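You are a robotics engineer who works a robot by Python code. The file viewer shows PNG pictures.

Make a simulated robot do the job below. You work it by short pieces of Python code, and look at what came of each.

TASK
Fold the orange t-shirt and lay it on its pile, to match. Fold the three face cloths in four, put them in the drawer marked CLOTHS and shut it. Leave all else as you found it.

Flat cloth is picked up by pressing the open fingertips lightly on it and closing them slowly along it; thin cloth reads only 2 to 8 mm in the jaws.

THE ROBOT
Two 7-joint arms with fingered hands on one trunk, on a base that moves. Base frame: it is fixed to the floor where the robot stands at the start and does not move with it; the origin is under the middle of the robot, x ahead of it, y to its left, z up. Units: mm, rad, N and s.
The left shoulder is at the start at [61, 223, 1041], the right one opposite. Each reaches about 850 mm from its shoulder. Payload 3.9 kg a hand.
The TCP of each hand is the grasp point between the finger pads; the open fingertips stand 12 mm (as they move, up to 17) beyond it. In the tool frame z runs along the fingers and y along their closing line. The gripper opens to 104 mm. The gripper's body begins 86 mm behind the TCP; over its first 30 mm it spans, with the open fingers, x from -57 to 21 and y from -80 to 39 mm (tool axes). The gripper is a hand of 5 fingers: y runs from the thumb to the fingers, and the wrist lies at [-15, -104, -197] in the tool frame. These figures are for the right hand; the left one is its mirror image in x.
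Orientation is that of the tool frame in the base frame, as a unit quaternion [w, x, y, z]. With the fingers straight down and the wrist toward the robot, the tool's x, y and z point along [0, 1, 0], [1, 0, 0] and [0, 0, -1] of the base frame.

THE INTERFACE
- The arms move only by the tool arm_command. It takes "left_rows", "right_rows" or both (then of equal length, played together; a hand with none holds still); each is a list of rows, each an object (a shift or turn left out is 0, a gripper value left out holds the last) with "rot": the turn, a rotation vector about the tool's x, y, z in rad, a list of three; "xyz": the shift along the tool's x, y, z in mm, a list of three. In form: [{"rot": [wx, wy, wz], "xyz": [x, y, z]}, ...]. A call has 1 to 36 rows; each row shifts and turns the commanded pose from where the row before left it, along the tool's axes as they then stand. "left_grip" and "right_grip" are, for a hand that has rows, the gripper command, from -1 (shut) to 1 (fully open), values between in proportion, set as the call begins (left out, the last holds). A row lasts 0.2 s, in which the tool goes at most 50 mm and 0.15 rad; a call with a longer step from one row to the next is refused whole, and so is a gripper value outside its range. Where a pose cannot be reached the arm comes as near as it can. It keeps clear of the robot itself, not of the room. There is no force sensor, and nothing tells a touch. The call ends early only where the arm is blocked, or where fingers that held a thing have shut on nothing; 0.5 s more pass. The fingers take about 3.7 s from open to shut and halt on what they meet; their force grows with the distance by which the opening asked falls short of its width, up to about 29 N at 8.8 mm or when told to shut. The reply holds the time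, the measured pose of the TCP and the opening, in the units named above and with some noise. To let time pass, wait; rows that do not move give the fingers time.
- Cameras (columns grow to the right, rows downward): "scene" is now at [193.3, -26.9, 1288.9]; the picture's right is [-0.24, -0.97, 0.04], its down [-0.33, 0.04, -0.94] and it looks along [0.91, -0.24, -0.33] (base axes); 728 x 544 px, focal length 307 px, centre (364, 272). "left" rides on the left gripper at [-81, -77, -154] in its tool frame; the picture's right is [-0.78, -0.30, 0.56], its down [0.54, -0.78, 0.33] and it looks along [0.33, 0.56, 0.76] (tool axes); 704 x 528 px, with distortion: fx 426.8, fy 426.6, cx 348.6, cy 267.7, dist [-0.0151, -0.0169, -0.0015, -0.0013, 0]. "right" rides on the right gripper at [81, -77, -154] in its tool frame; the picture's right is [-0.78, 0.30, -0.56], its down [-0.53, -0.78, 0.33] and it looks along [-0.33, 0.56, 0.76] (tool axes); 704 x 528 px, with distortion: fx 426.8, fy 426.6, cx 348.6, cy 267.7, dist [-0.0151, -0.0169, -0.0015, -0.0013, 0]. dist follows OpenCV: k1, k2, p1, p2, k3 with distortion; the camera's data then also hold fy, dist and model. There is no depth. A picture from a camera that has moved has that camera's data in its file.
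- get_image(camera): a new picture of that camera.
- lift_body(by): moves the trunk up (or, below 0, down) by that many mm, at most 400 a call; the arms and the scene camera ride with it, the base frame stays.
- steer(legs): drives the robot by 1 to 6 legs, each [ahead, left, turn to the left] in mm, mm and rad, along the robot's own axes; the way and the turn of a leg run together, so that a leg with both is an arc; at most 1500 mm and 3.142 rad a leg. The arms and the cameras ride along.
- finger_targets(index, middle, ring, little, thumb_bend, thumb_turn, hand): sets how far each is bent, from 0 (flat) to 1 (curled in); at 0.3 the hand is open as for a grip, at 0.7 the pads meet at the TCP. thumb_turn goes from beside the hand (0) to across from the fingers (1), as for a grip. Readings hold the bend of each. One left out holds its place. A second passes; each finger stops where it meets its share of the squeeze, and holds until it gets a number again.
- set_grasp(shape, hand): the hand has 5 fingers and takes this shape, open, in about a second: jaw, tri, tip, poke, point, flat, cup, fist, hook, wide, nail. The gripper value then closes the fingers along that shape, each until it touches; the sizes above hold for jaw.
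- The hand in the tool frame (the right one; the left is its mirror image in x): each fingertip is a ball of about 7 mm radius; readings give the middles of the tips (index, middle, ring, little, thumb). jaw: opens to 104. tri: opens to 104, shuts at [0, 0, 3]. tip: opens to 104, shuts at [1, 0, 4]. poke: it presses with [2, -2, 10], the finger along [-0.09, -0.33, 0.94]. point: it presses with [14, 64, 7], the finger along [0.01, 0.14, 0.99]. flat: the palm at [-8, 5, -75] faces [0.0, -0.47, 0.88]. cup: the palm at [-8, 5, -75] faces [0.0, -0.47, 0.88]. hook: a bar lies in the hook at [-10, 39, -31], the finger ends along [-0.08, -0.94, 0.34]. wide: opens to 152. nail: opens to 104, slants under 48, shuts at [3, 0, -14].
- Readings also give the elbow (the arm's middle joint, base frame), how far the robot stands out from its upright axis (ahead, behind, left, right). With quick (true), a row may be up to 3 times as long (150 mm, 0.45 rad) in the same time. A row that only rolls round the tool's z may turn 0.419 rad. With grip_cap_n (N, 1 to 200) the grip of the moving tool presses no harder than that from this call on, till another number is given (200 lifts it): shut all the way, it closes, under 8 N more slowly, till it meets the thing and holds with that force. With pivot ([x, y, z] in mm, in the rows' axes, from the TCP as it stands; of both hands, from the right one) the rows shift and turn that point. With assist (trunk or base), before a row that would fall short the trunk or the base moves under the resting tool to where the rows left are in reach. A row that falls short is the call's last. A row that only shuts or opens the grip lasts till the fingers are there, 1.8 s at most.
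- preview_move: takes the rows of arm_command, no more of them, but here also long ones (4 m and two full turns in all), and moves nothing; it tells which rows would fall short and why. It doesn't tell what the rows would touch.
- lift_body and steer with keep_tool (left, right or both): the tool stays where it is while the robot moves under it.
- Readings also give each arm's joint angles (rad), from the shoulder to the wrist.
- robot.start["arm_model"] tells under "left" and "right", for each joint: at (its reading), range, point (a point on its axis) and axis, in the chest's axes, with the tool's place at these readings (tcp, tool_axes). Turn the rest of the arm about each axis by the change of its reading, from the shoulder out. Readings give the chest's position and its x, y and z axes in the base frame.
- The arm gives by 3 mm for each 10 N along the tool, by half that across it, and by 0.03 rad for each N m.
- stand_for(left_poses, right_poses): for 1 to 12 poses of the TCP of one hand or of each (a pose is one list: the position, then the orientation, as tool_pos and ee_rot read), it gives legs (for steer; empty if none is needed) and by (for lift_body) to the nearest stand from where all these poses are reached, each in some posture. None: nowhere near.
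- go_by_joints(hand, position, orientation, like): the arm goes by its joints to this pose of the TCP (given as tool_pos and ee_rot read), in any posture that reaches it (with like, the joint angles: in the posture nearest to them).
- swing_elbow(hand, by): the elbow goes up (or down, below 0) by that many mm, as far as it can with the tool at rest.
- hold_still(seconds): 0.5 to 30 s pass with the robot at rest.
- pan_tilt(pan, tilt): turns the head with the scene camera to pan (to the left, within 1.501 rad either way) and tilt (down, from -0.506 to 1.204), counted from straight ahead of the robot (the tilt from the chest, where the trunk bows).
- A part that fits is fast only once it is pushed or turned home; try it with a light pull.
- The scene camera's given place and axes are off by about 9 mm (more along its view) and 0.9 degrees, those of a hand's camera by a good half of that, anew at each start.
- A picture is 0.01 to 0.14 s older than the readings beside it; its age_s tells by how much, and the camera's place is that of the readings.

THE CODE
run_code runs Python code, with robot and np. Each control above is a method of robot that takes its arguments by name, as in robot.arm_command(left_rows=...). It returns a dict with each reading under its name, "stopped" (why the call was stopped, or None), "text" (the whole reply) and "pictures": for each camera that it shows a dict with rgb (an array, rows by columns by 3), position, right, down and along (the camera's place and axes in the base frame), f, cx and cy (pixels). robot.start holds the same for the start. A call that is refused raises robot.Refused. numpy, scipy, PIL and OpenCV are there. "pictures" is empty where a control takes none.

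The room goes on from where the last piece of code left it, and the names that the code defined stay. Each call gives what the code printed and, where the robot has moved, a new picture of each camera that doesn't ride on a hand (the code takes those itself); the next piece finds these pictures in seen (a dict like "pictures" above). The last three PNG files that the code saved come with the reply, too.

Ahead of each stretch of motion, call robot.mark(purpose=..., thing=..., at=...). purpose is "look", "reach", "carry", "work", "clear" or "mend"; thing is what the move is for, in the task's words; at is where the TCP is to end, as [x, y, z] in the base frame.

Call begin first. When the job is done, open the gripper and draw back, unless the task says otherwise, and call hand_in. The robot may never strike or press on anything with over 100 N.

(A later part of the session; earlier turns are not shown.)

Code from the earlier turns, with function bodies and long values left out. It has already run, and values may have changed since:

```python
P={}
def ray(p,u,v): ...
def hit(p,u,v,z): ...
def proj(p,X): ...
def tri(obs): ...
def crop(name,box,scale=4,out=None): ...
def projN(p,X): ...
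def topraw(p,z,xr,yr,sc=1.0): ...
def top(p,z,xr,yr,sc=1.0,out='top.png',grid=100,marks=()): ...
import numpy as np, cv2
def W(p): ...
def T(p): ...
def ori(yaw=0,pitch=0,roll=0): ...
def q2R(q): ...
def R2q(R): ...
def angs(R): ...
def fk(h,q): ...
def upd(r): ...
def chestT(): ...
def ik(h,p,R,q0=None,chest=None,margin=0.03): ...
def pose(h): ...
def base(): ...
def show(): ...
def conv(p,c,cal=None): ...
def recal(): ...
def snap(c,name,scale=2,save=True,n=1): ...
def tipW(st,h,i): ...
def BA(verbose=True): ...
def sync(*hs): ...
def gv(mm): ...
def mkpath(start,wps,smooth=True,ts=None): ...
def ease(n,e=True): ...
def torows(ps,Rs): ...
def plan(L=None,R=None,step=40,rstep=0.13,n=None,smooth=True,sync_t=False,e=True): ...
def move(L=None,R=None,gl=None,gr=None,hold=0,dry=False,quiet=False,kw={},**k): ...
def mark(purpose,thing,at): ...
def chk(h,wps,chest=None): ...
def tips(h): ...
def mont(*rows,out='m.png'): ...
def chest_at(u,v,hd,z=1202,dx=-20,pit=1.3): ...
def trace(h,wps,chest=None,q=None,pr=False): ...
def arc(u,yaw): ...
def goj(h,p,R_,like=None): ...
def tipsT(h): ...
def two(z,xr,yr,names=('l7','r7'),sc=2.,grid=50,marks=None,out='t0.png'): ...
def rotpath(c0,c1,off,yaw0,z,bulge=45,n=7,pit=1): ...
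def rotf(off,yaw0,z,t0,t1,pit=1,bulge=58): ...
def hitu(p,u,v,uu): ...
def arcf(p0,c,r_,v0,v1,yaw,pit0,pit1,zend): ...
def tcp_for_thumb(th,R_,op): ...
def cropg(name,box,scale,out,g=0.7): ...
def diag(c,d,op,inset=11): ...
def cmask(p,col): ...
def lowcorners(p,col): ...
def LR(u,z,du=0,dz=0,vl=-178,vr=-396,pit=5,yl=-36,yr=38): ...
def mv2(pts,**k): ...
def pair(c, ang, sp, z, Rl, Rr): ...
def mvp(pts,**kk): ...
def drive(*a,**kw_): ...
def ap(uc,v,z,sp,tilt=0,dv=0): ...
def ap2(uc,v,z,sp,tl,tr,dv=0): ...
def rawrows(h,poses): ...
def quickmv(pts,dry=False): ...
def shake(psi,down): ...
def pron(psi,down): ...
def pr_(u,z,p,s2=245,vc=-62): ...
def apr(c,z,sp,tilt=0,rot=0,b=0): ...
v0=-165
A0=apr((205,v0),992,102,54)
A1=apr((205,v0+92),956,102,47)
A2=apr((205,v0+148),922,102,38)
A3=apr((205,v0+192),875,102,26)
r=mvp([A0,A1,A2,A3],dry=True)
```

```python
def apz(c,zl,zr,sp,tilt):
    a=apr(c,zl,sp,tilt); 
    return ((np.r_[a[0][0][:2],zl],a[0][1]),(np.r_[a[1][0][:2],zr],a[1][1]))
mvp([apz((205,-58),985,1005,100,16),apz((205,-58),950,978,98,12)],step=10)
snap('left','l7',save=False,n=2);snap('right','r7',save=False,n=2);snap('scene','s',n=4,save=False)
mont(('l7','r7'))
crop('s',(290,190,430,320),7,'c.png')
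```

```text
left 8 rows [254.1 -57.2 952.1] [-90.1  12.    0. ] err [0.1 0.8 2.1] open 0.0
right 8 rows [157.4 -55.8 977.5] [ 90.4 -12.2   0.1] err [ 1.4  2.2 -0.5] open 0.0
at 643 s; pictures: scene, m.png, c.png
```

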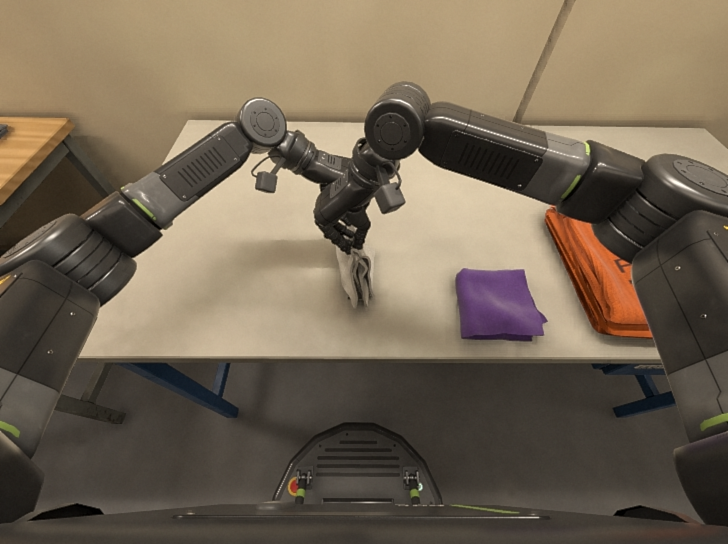

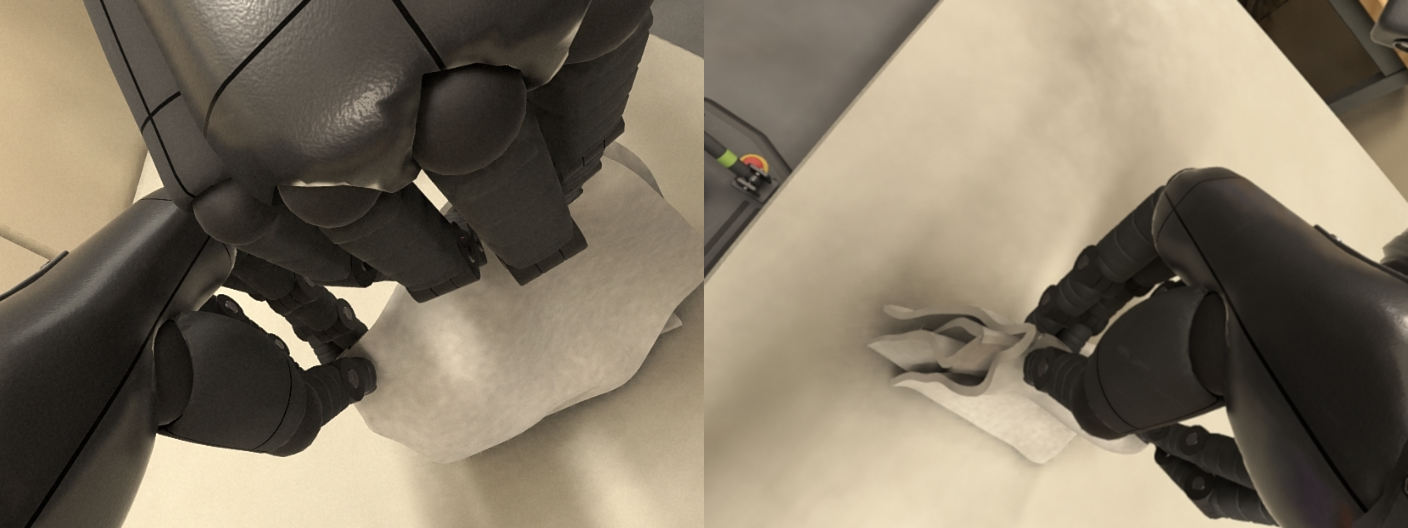

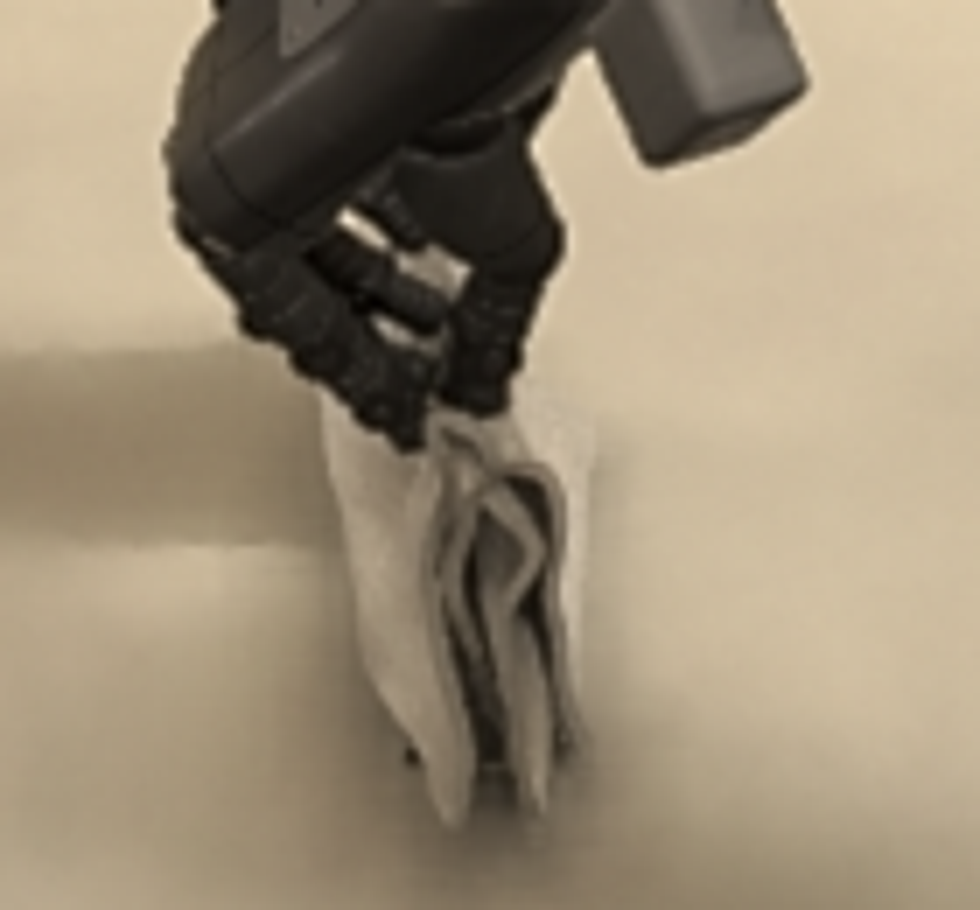

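```python
mvp([apz((205,-52),996,1014,100,10),apz((205,-52),990,1012,100,8),apz((205,-82),982,1006,99,8),apz((205,-104),970,996,98,10)],step=12)
snap('left','l7',save=False,n=2);snap('right','r7',save=False,n=2);snap('scene','s',n=4,save=False)
mont(('l7','r7'))
crop('s',(300,190,440,320),7,'c.png')
```

```text
left 16 rows [ 253.9 -103.8  971.7] [-90.   10.1   0. ] err [-0.1  0.2  1.7] open 0.0
right 16 rows [ 157.1 -102.7  995.3] [ 90.3 -10.    0.3] err [ 1.1  1.3 -0.7] open 0.0
at 647 s; pictures: scene, m.png, c.png
```

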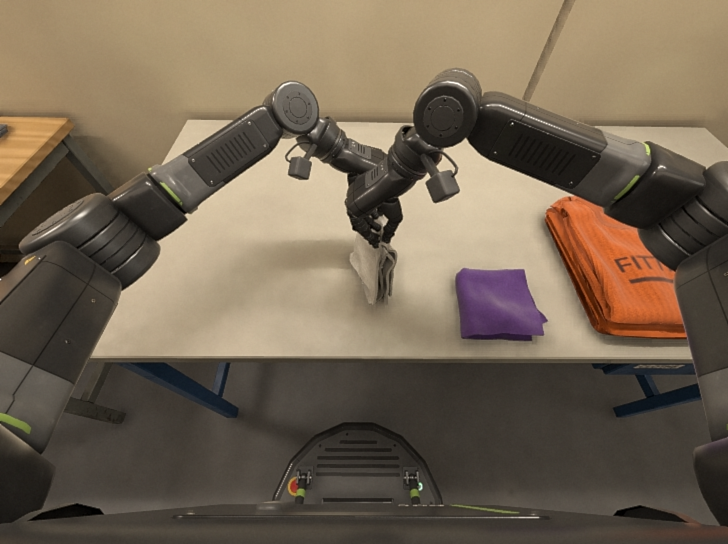

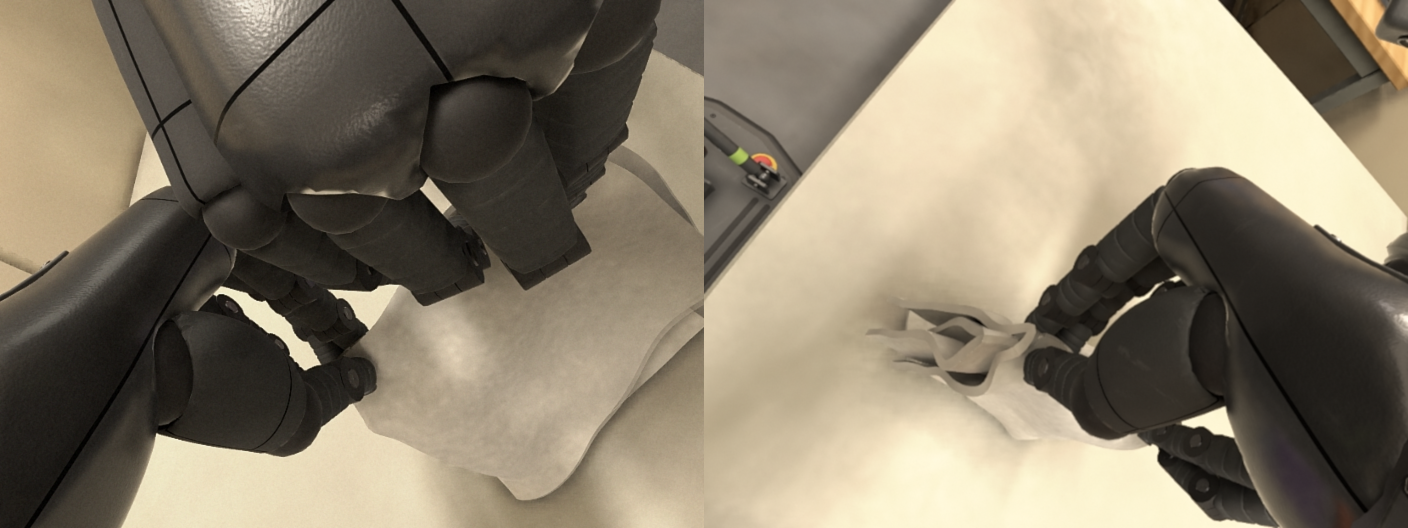

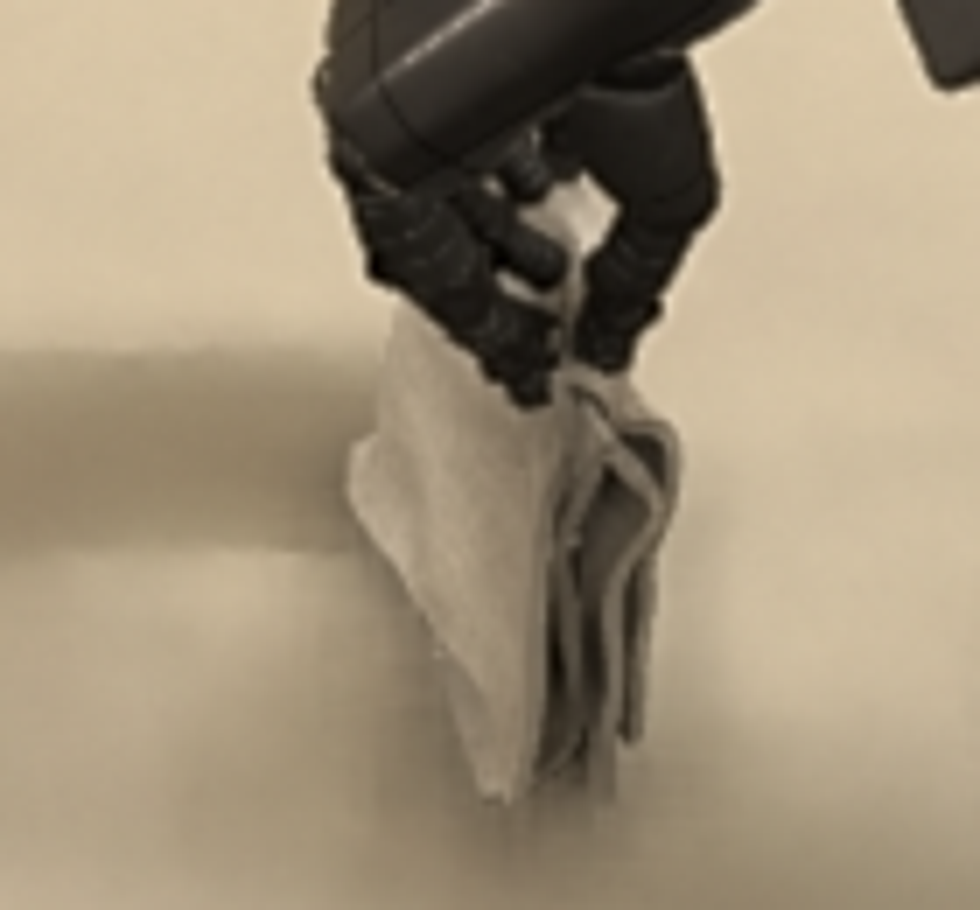

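```python
for z in (844,855,865): print(z,np.round(hit(P['r7'],1015-704,436,z)),np.round(hit(P['l7'],525,498,z)))
crop('r7',(140,270,460,470),4,'c.png')
```

```text
844 [ 232. -138.  844.] [240. -52. 844.]
855 [ 227. -139.  855.] [237. -50. 855.]
865 [ 222. -139.  865.] [235. -48. 865.]
at 647 s; pictures: c.png
```

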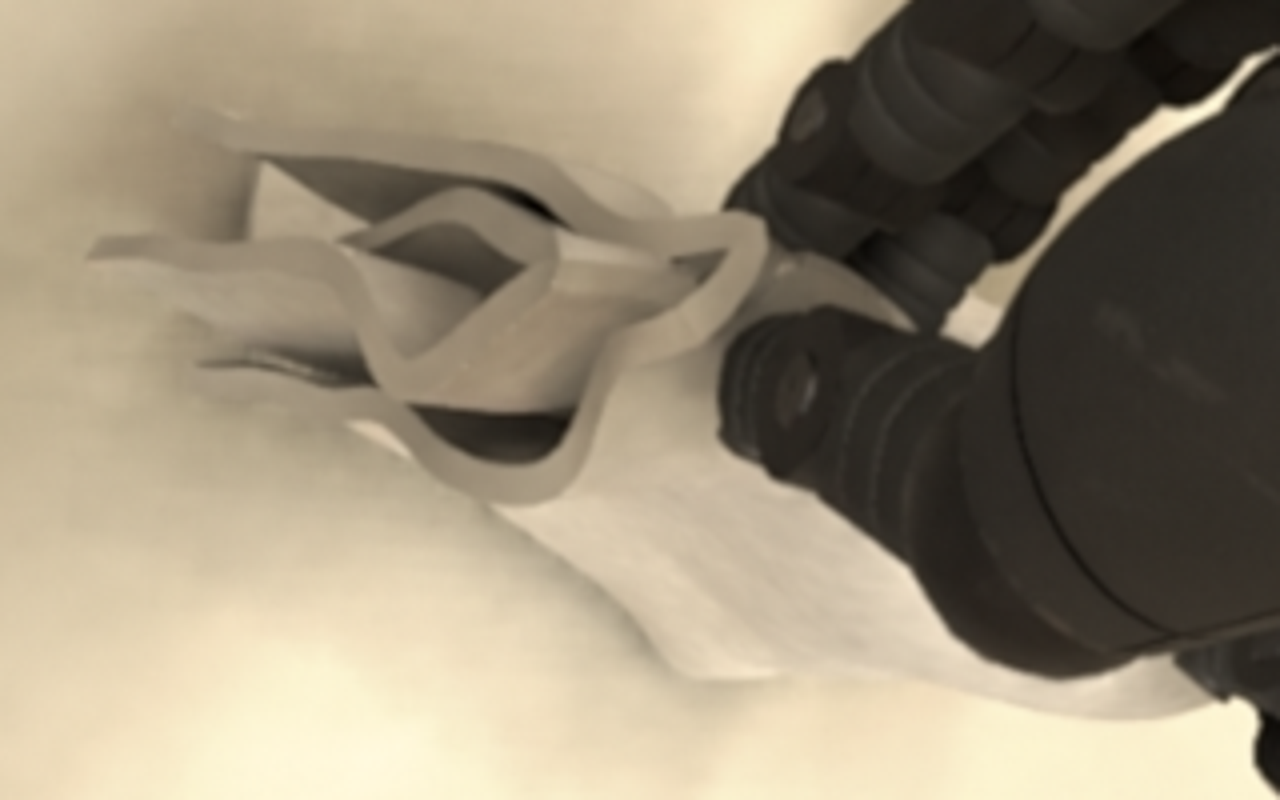

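```python
mvp([apz((205,-90),955,980,98,12),apz((205,-84),928,950,99,10)],step=10)
snap('left','l7',save=False,n=2);snap('right','r7',save=False,n=2);snap('scene','s',n=4,save=False)
mont(('l7','r7'))
crop('s',(300,190,440,320),7,'c.png')
```

```text
left 7 rows [254.5 -83.6 929.4] [-90.1  10.1   0. ] err [-0.   0.4  1.4] open 0.0
right 7 rows [156.7 -82.4 949.4] [ 90.  -10.1  -0.2] err [ 1.2  1.6 -0.6] open 0.0
at 648 s; pictures: scene, m.png, c.png
```

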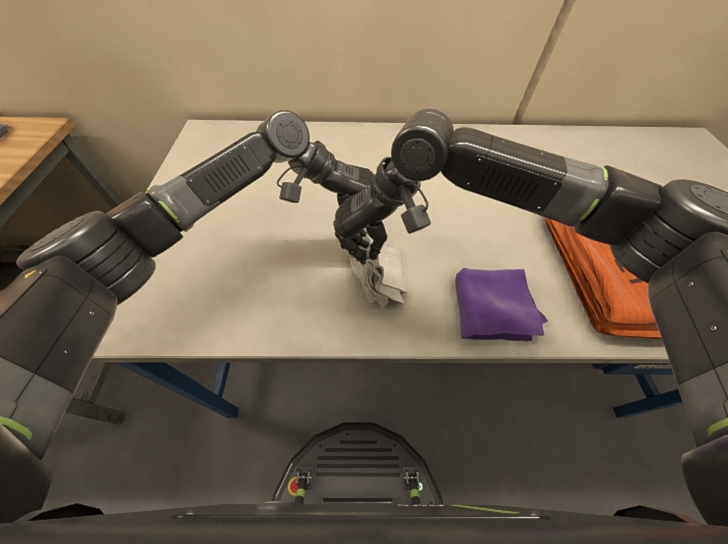

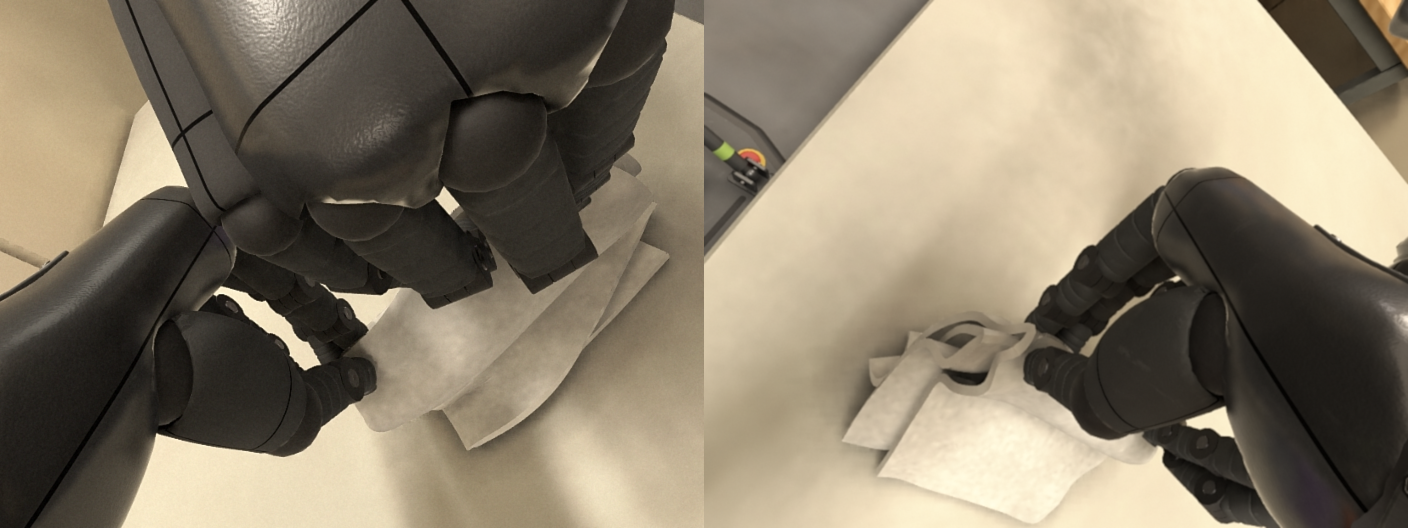

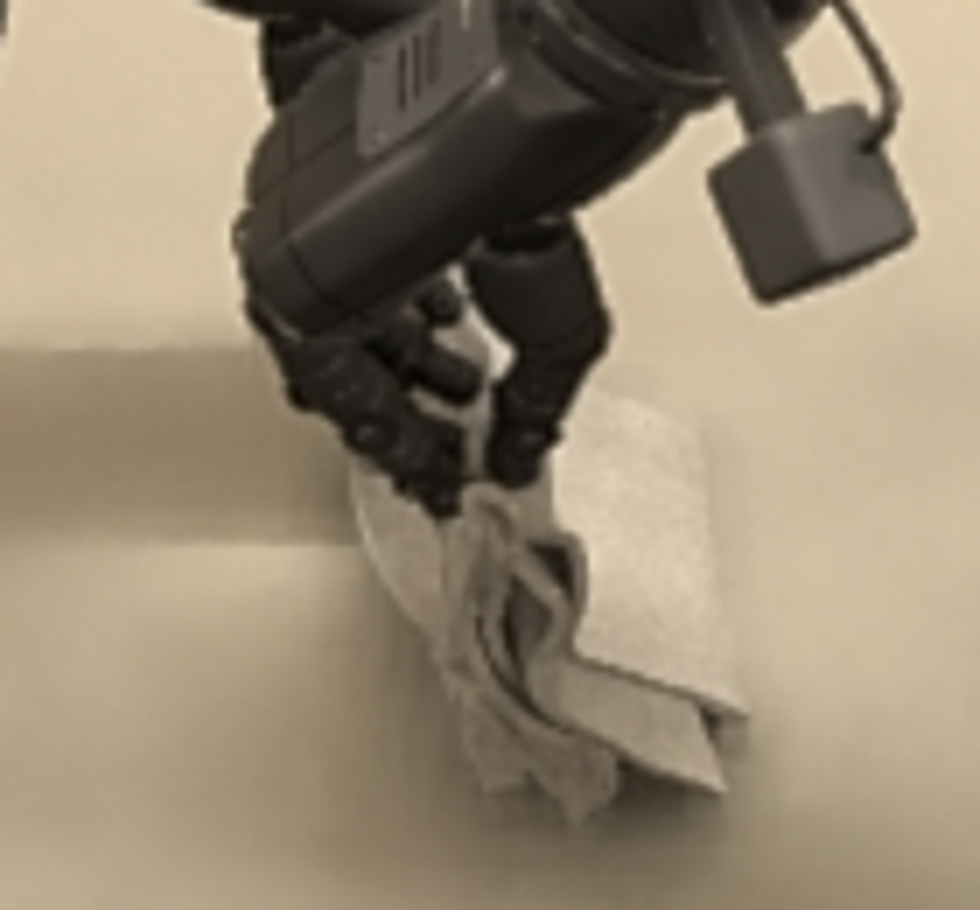

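```python
mvp([apz((205,-112),940,958,100,8),apz((205,-130),925,935,101,6)],step=12)
snap('left','l7',save=False,n=2);snap('right','r7',save=False,n=2);snap('scene','s',n=4,save=False)
mont(('l7','r7'))
crop('s',(310,190,450,320),7,'c.png')
```

```text
left 7 rows [ 256.1 -129.9  925.1] [-89.9   6.1  -0.2] err [0.6 0.1 0.1] open 0.0
right 7 rows [ 156.  -128.6  935.3] [90.3 -6.  -0.2] err [1.5 1.4 0.3] open 0.0
at 650 s; pictures: scene, m.png, c.png
```

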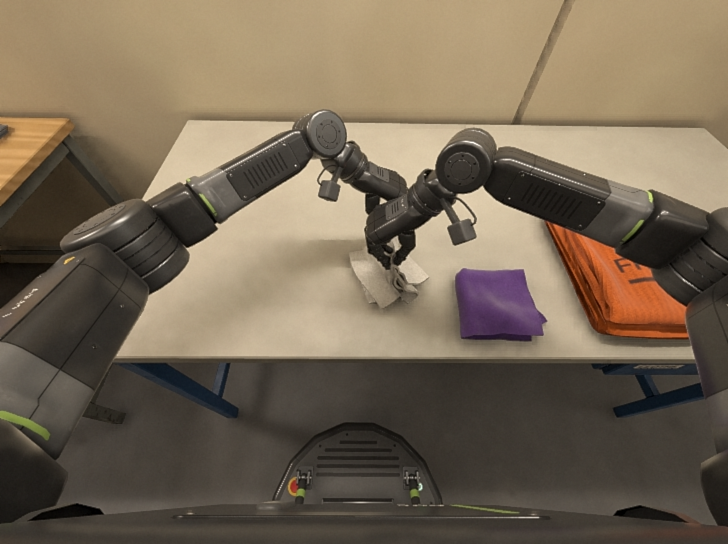

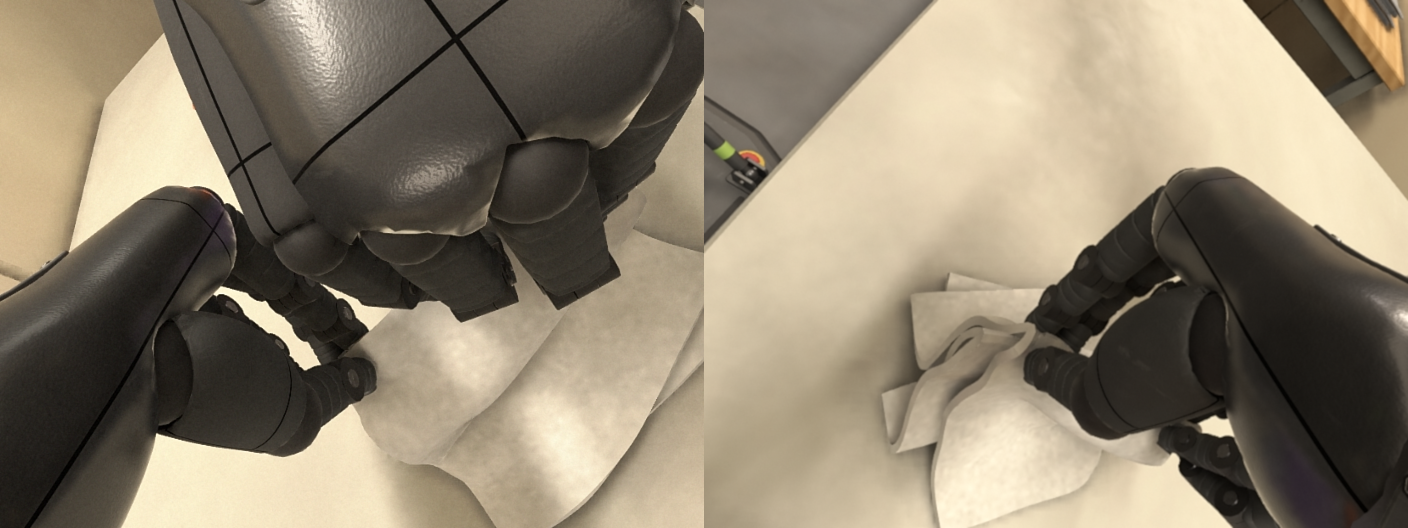

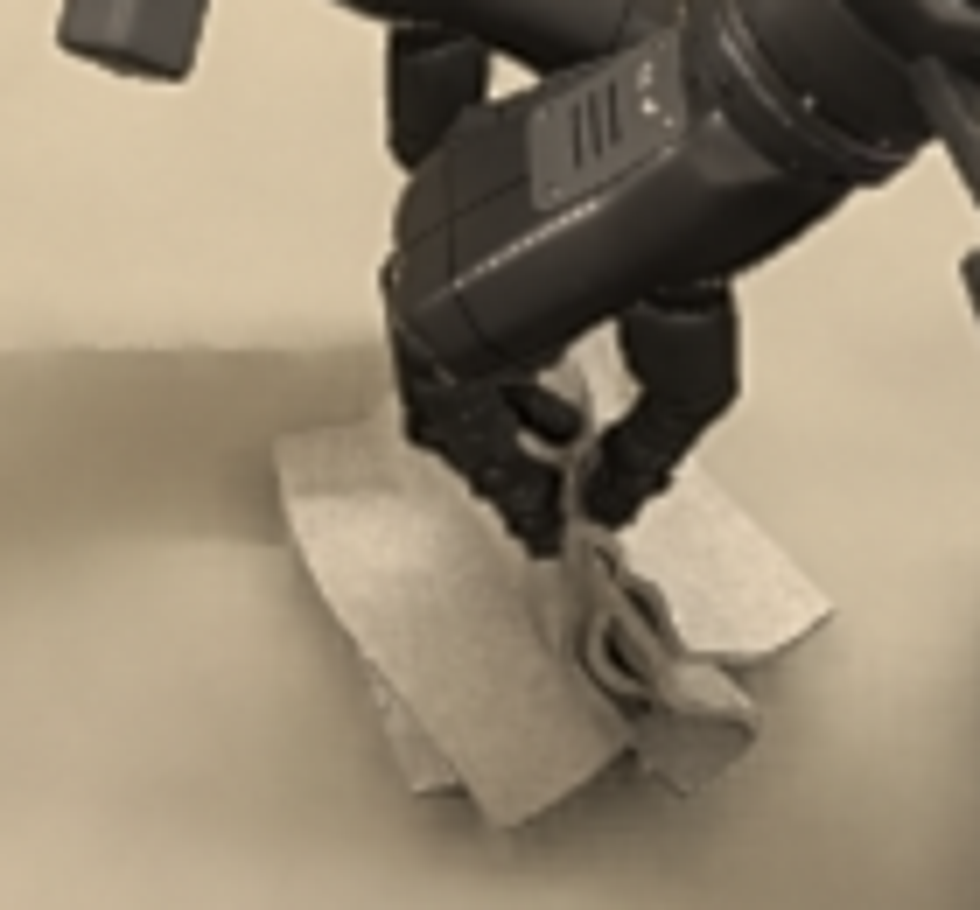

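```python
snap('scene','s',n=8,save=False)
top(P['s'],846,(60,300),(-240,0),sc=4.0,out='a.png',grid=25)
top(P['r7'],846,(60,300),(-240,0),sc=4.0,out='b.png',grid=25)
top(P['l7'],846,(60,300),(-240,0),sc=4.0,out='c.png',grid=25)
```

```text
at 650 s; pictures: a.png, b.png, c.png
```

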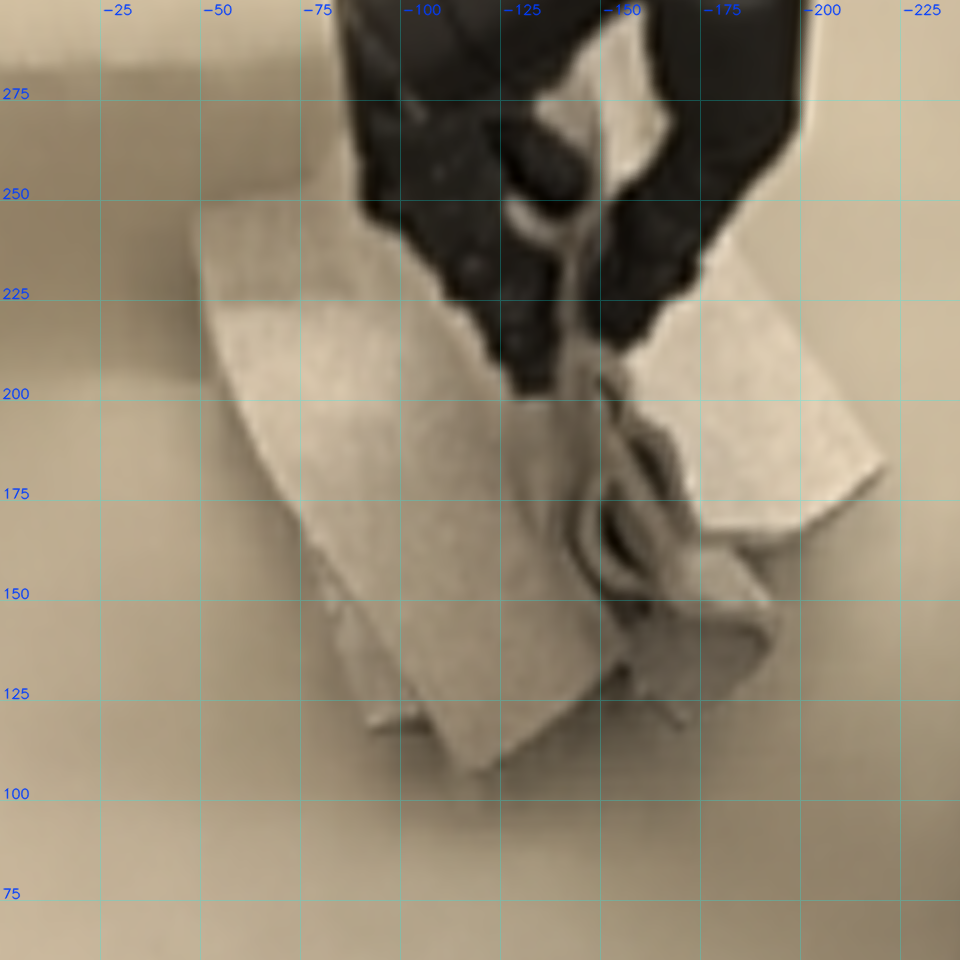

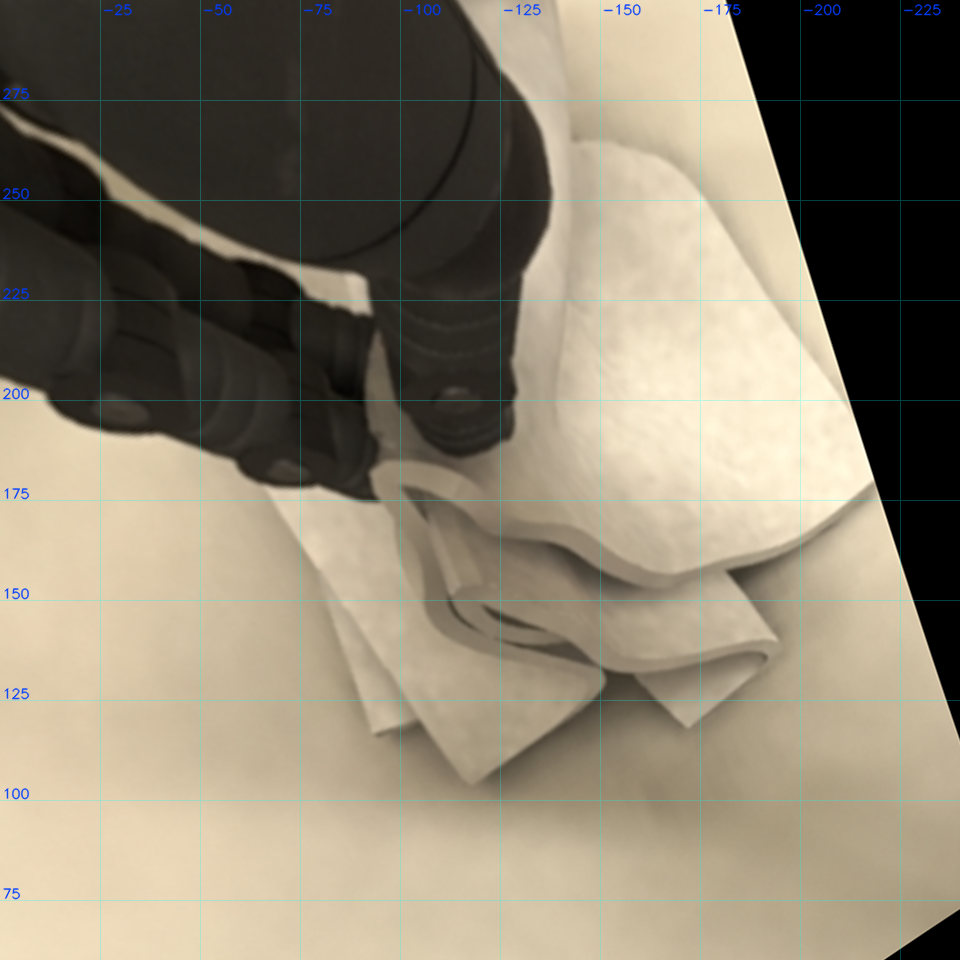

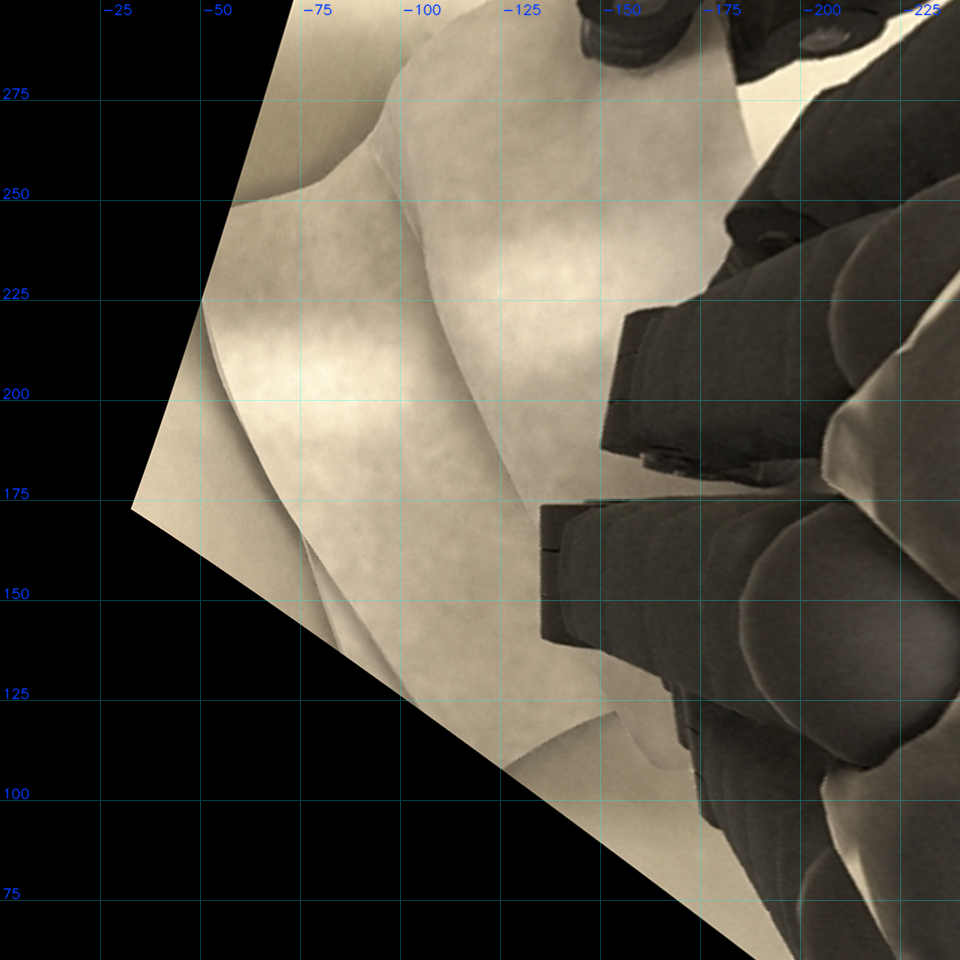

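```python
RL=ori(-90,22)
th=tcp_for_thumb(np.array([188,-76,872.]),RL,22); print(th)
mark('mend','white face cloth',th)
move(L=[((257,-130,932),ori(-90,7))],gl=22,n=4,e=False)
move(L=[((260,-122,965),ori(-90,12)),((245,-55,950),ori(-90,20)),(th,RL)])
print(tipsT('left'))
snap('left','l7',save=False,n=2);snap('right','r7',save=False,n=2);snap('scene','s',n=4,save=False)
mont(('l7','r7'))
crop('s',(310,190,450,320),7,'c.png')
```

```text
[188.  -91.6 881.5]
left 4 rows [ 257.2 -129.4  933. ] [-90.    6.9  -0. ] err [0.2 0.6 1. ] open 22.5
left 8 rows [189.1 -89.1 882.3] [-89.9  22.4  -0.2] err [1.1 2.5 0.8] open 22.3
[[ 182.9 -106.6  885.2]
 [ 199.9 -107.6  885.7]
 [ 216.3 -107.   889.5]
 [ 231.7 -103.1  901.5]
 [ 189.4  -72.4  872.8]]
at 654 s; pictures: scene, m.png, c.png
```

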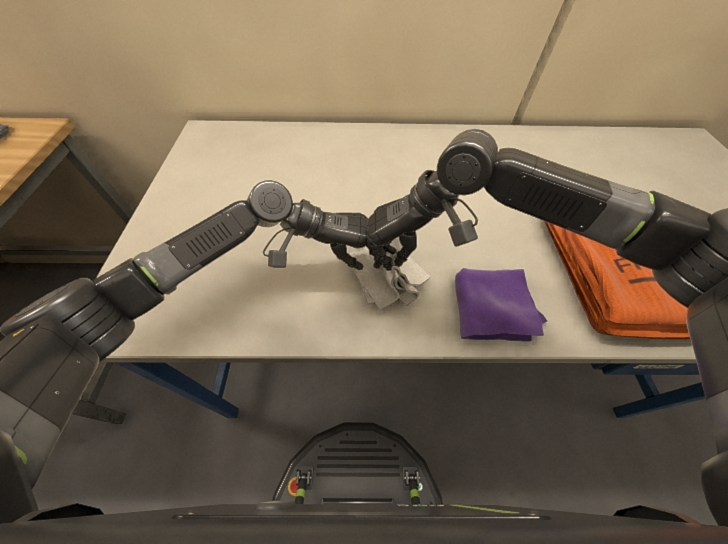

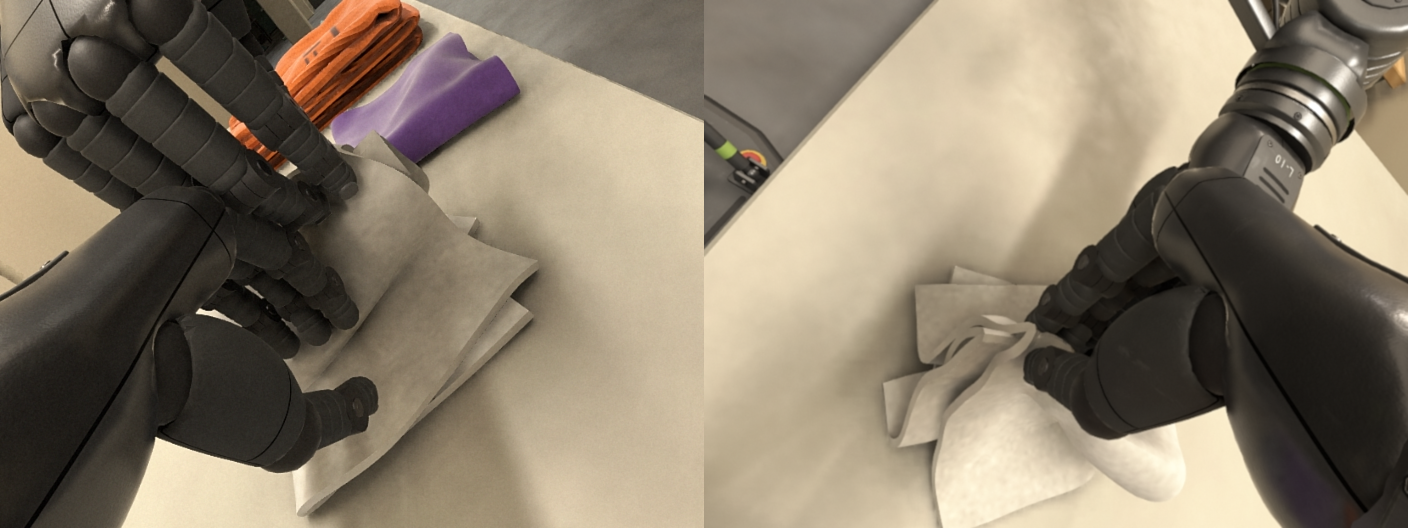

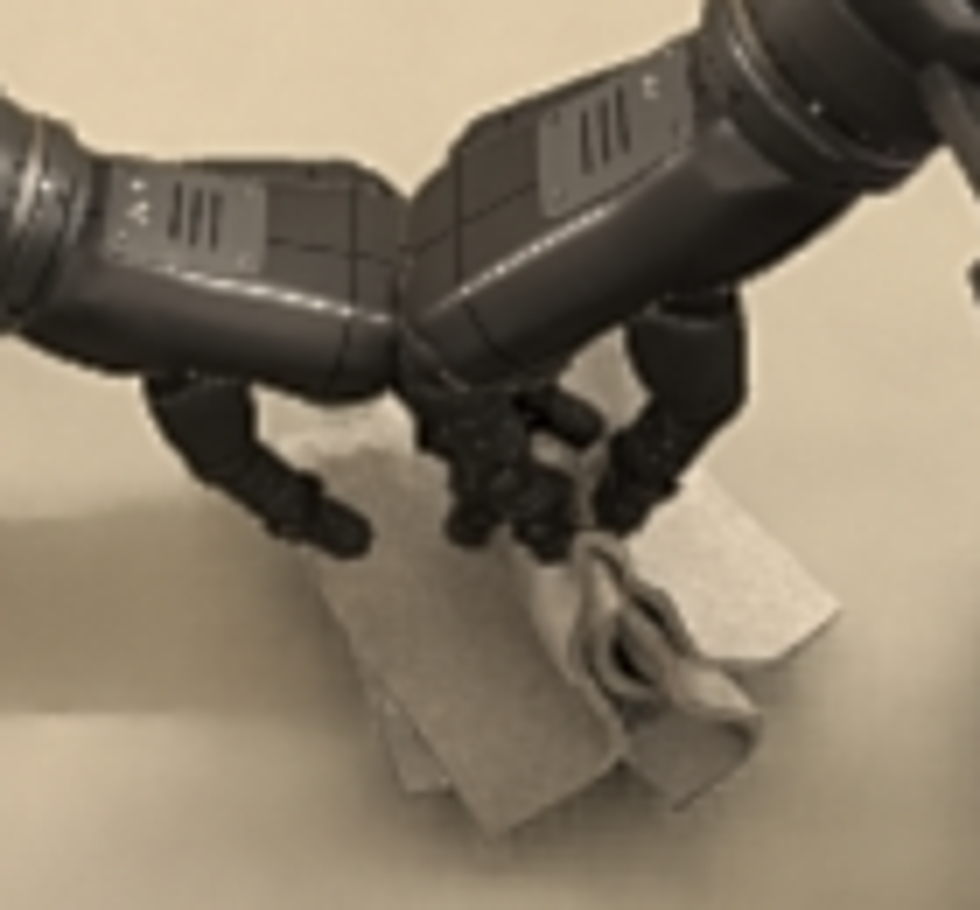

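```python
def LT(u,v,z=852.0): return ((u,v-15.6,z+9.5),RL)
RR=ori(90,-6)
move(L=[LT(188,-73)],step=12)
print(tipsT('left')[4])
pts=[(LT(188,-55),((155,-108,966),RR)),(LT(192,5),((155,-68,955),ori(90,-10))),(LT(198,72),((155,-28,922),ori(90,-10)))]
mark('mend','white face cloth',(198,56,862))
mvp(pts,step=16)
snap('left','l7',save=False,n=2);snap('right','r7',save=False,n=2);snap('scene','s',n=4,save=False)
mont(('l7','r7'))
top(P['s'],847,(60,330),(-230,150),sc=3.0,out='after.png',grid=50)
```

```text
left 2 rows [187.2 -88.5 864.1] [-90.2  22.2   0.1] err [-0.8  0.1  2.6] open 22.6
[187.2 -73.3 854.9]
left 11 rows [198.   57.3 863.6] [-90.2  22.1   0.1] err [-0.   0.9  2.1] open 23.2
right 11 rows [156.  -25.5 921.8] [ 90.  -10.1  -0.2] err [ 1.   2.5 -0.2] open 0.0
at 658 s; pictures: scene, m.png, after.png
```

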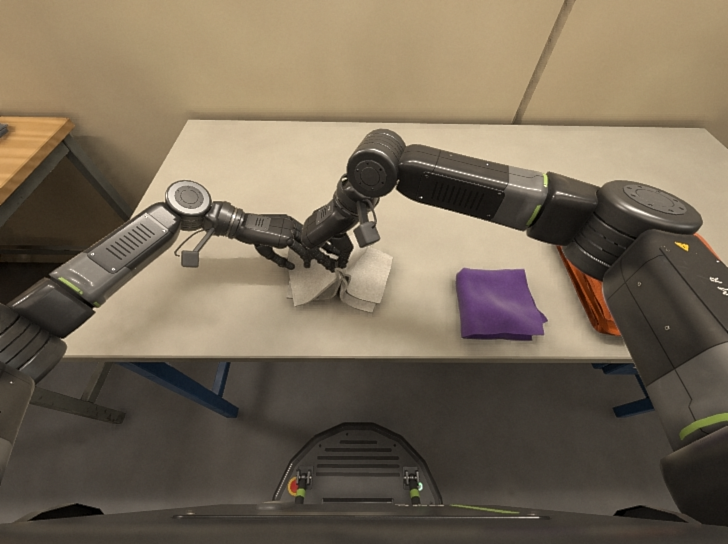

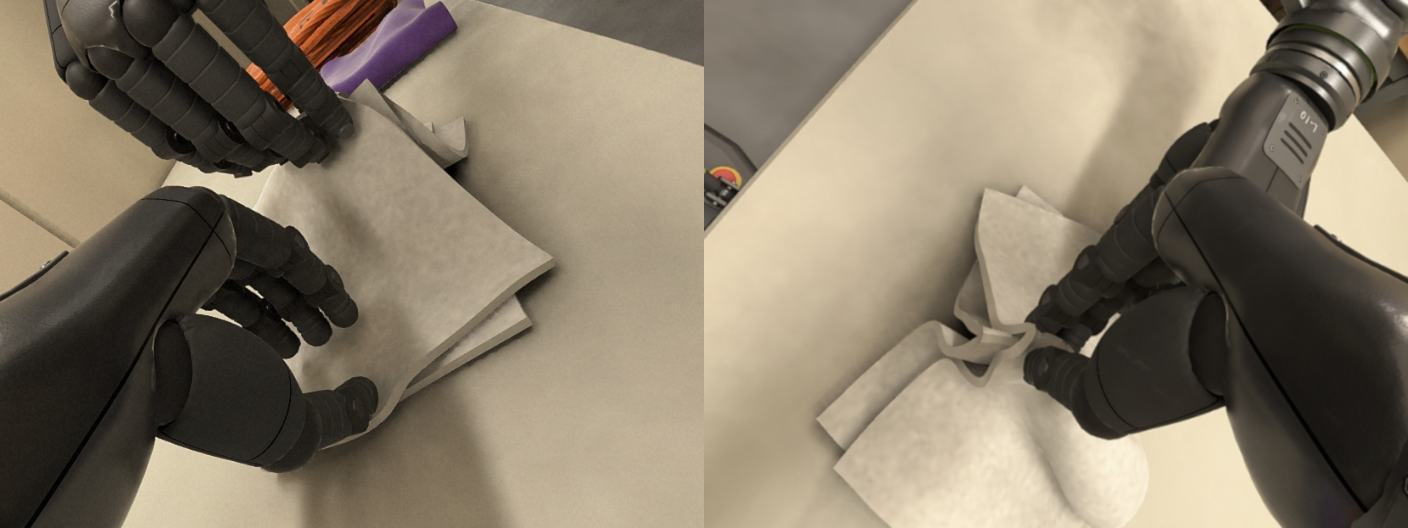

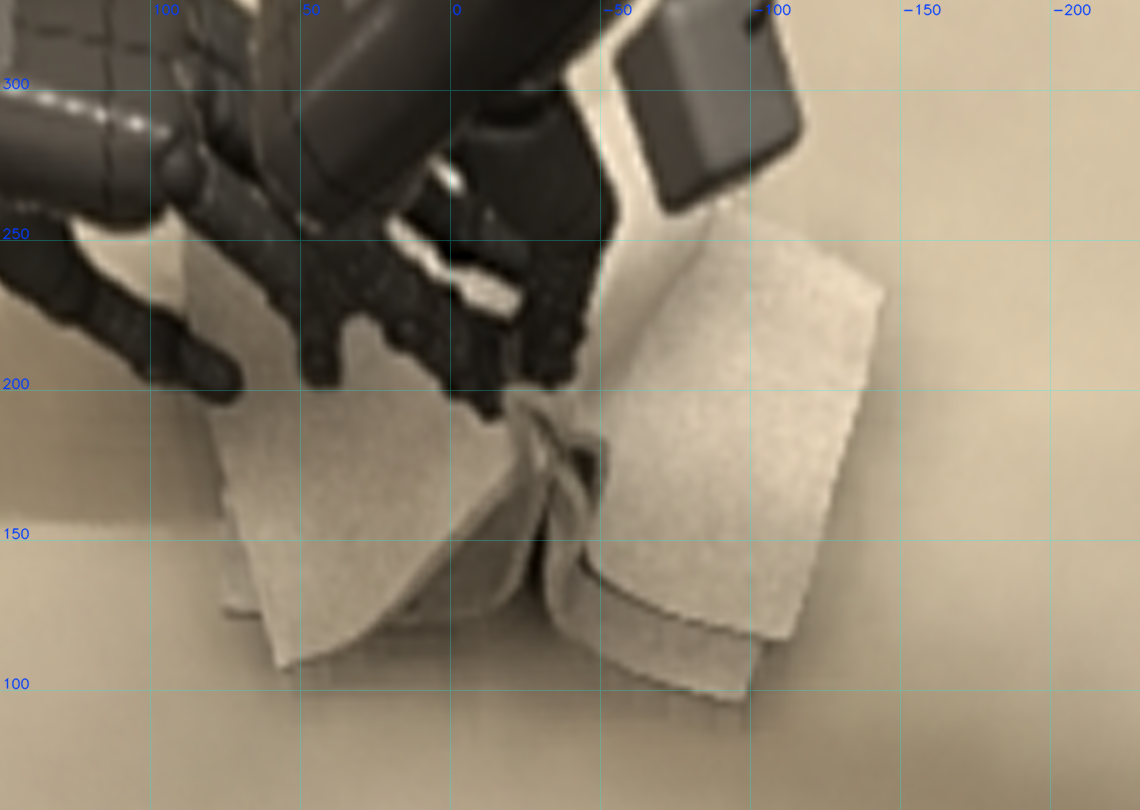

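```python
pts=[(LT(202,105),((152,-8,893),ori(90,-8))),(LT(205,140),((150,16,864),ori(90,-3)))]
mark('mend','white face cloth',(205,124,862))
mvp(pts,step=16)
snap('left','l7',save=False,n=2);snap('right','r7',save=False,n=2);snap('scene','s',n=4,save=False)
mont(('l7','r7'))
top(P['s'],847,(60,330),(-180,200),sc=3.0,out='after.png',grid=50)
```

```text
left 6 rows [205.2 124.8 863.7] [-90.2  22.1   0.1] err [0.2 0.4 2.2] open 22.2
right 6 rows [150.6  18.5 864.8] [90.1 -2.9  0.1] err [0.6 2.5 0.8] open 0.0
at 660 s; pictures: scene, m.png, after.png
```

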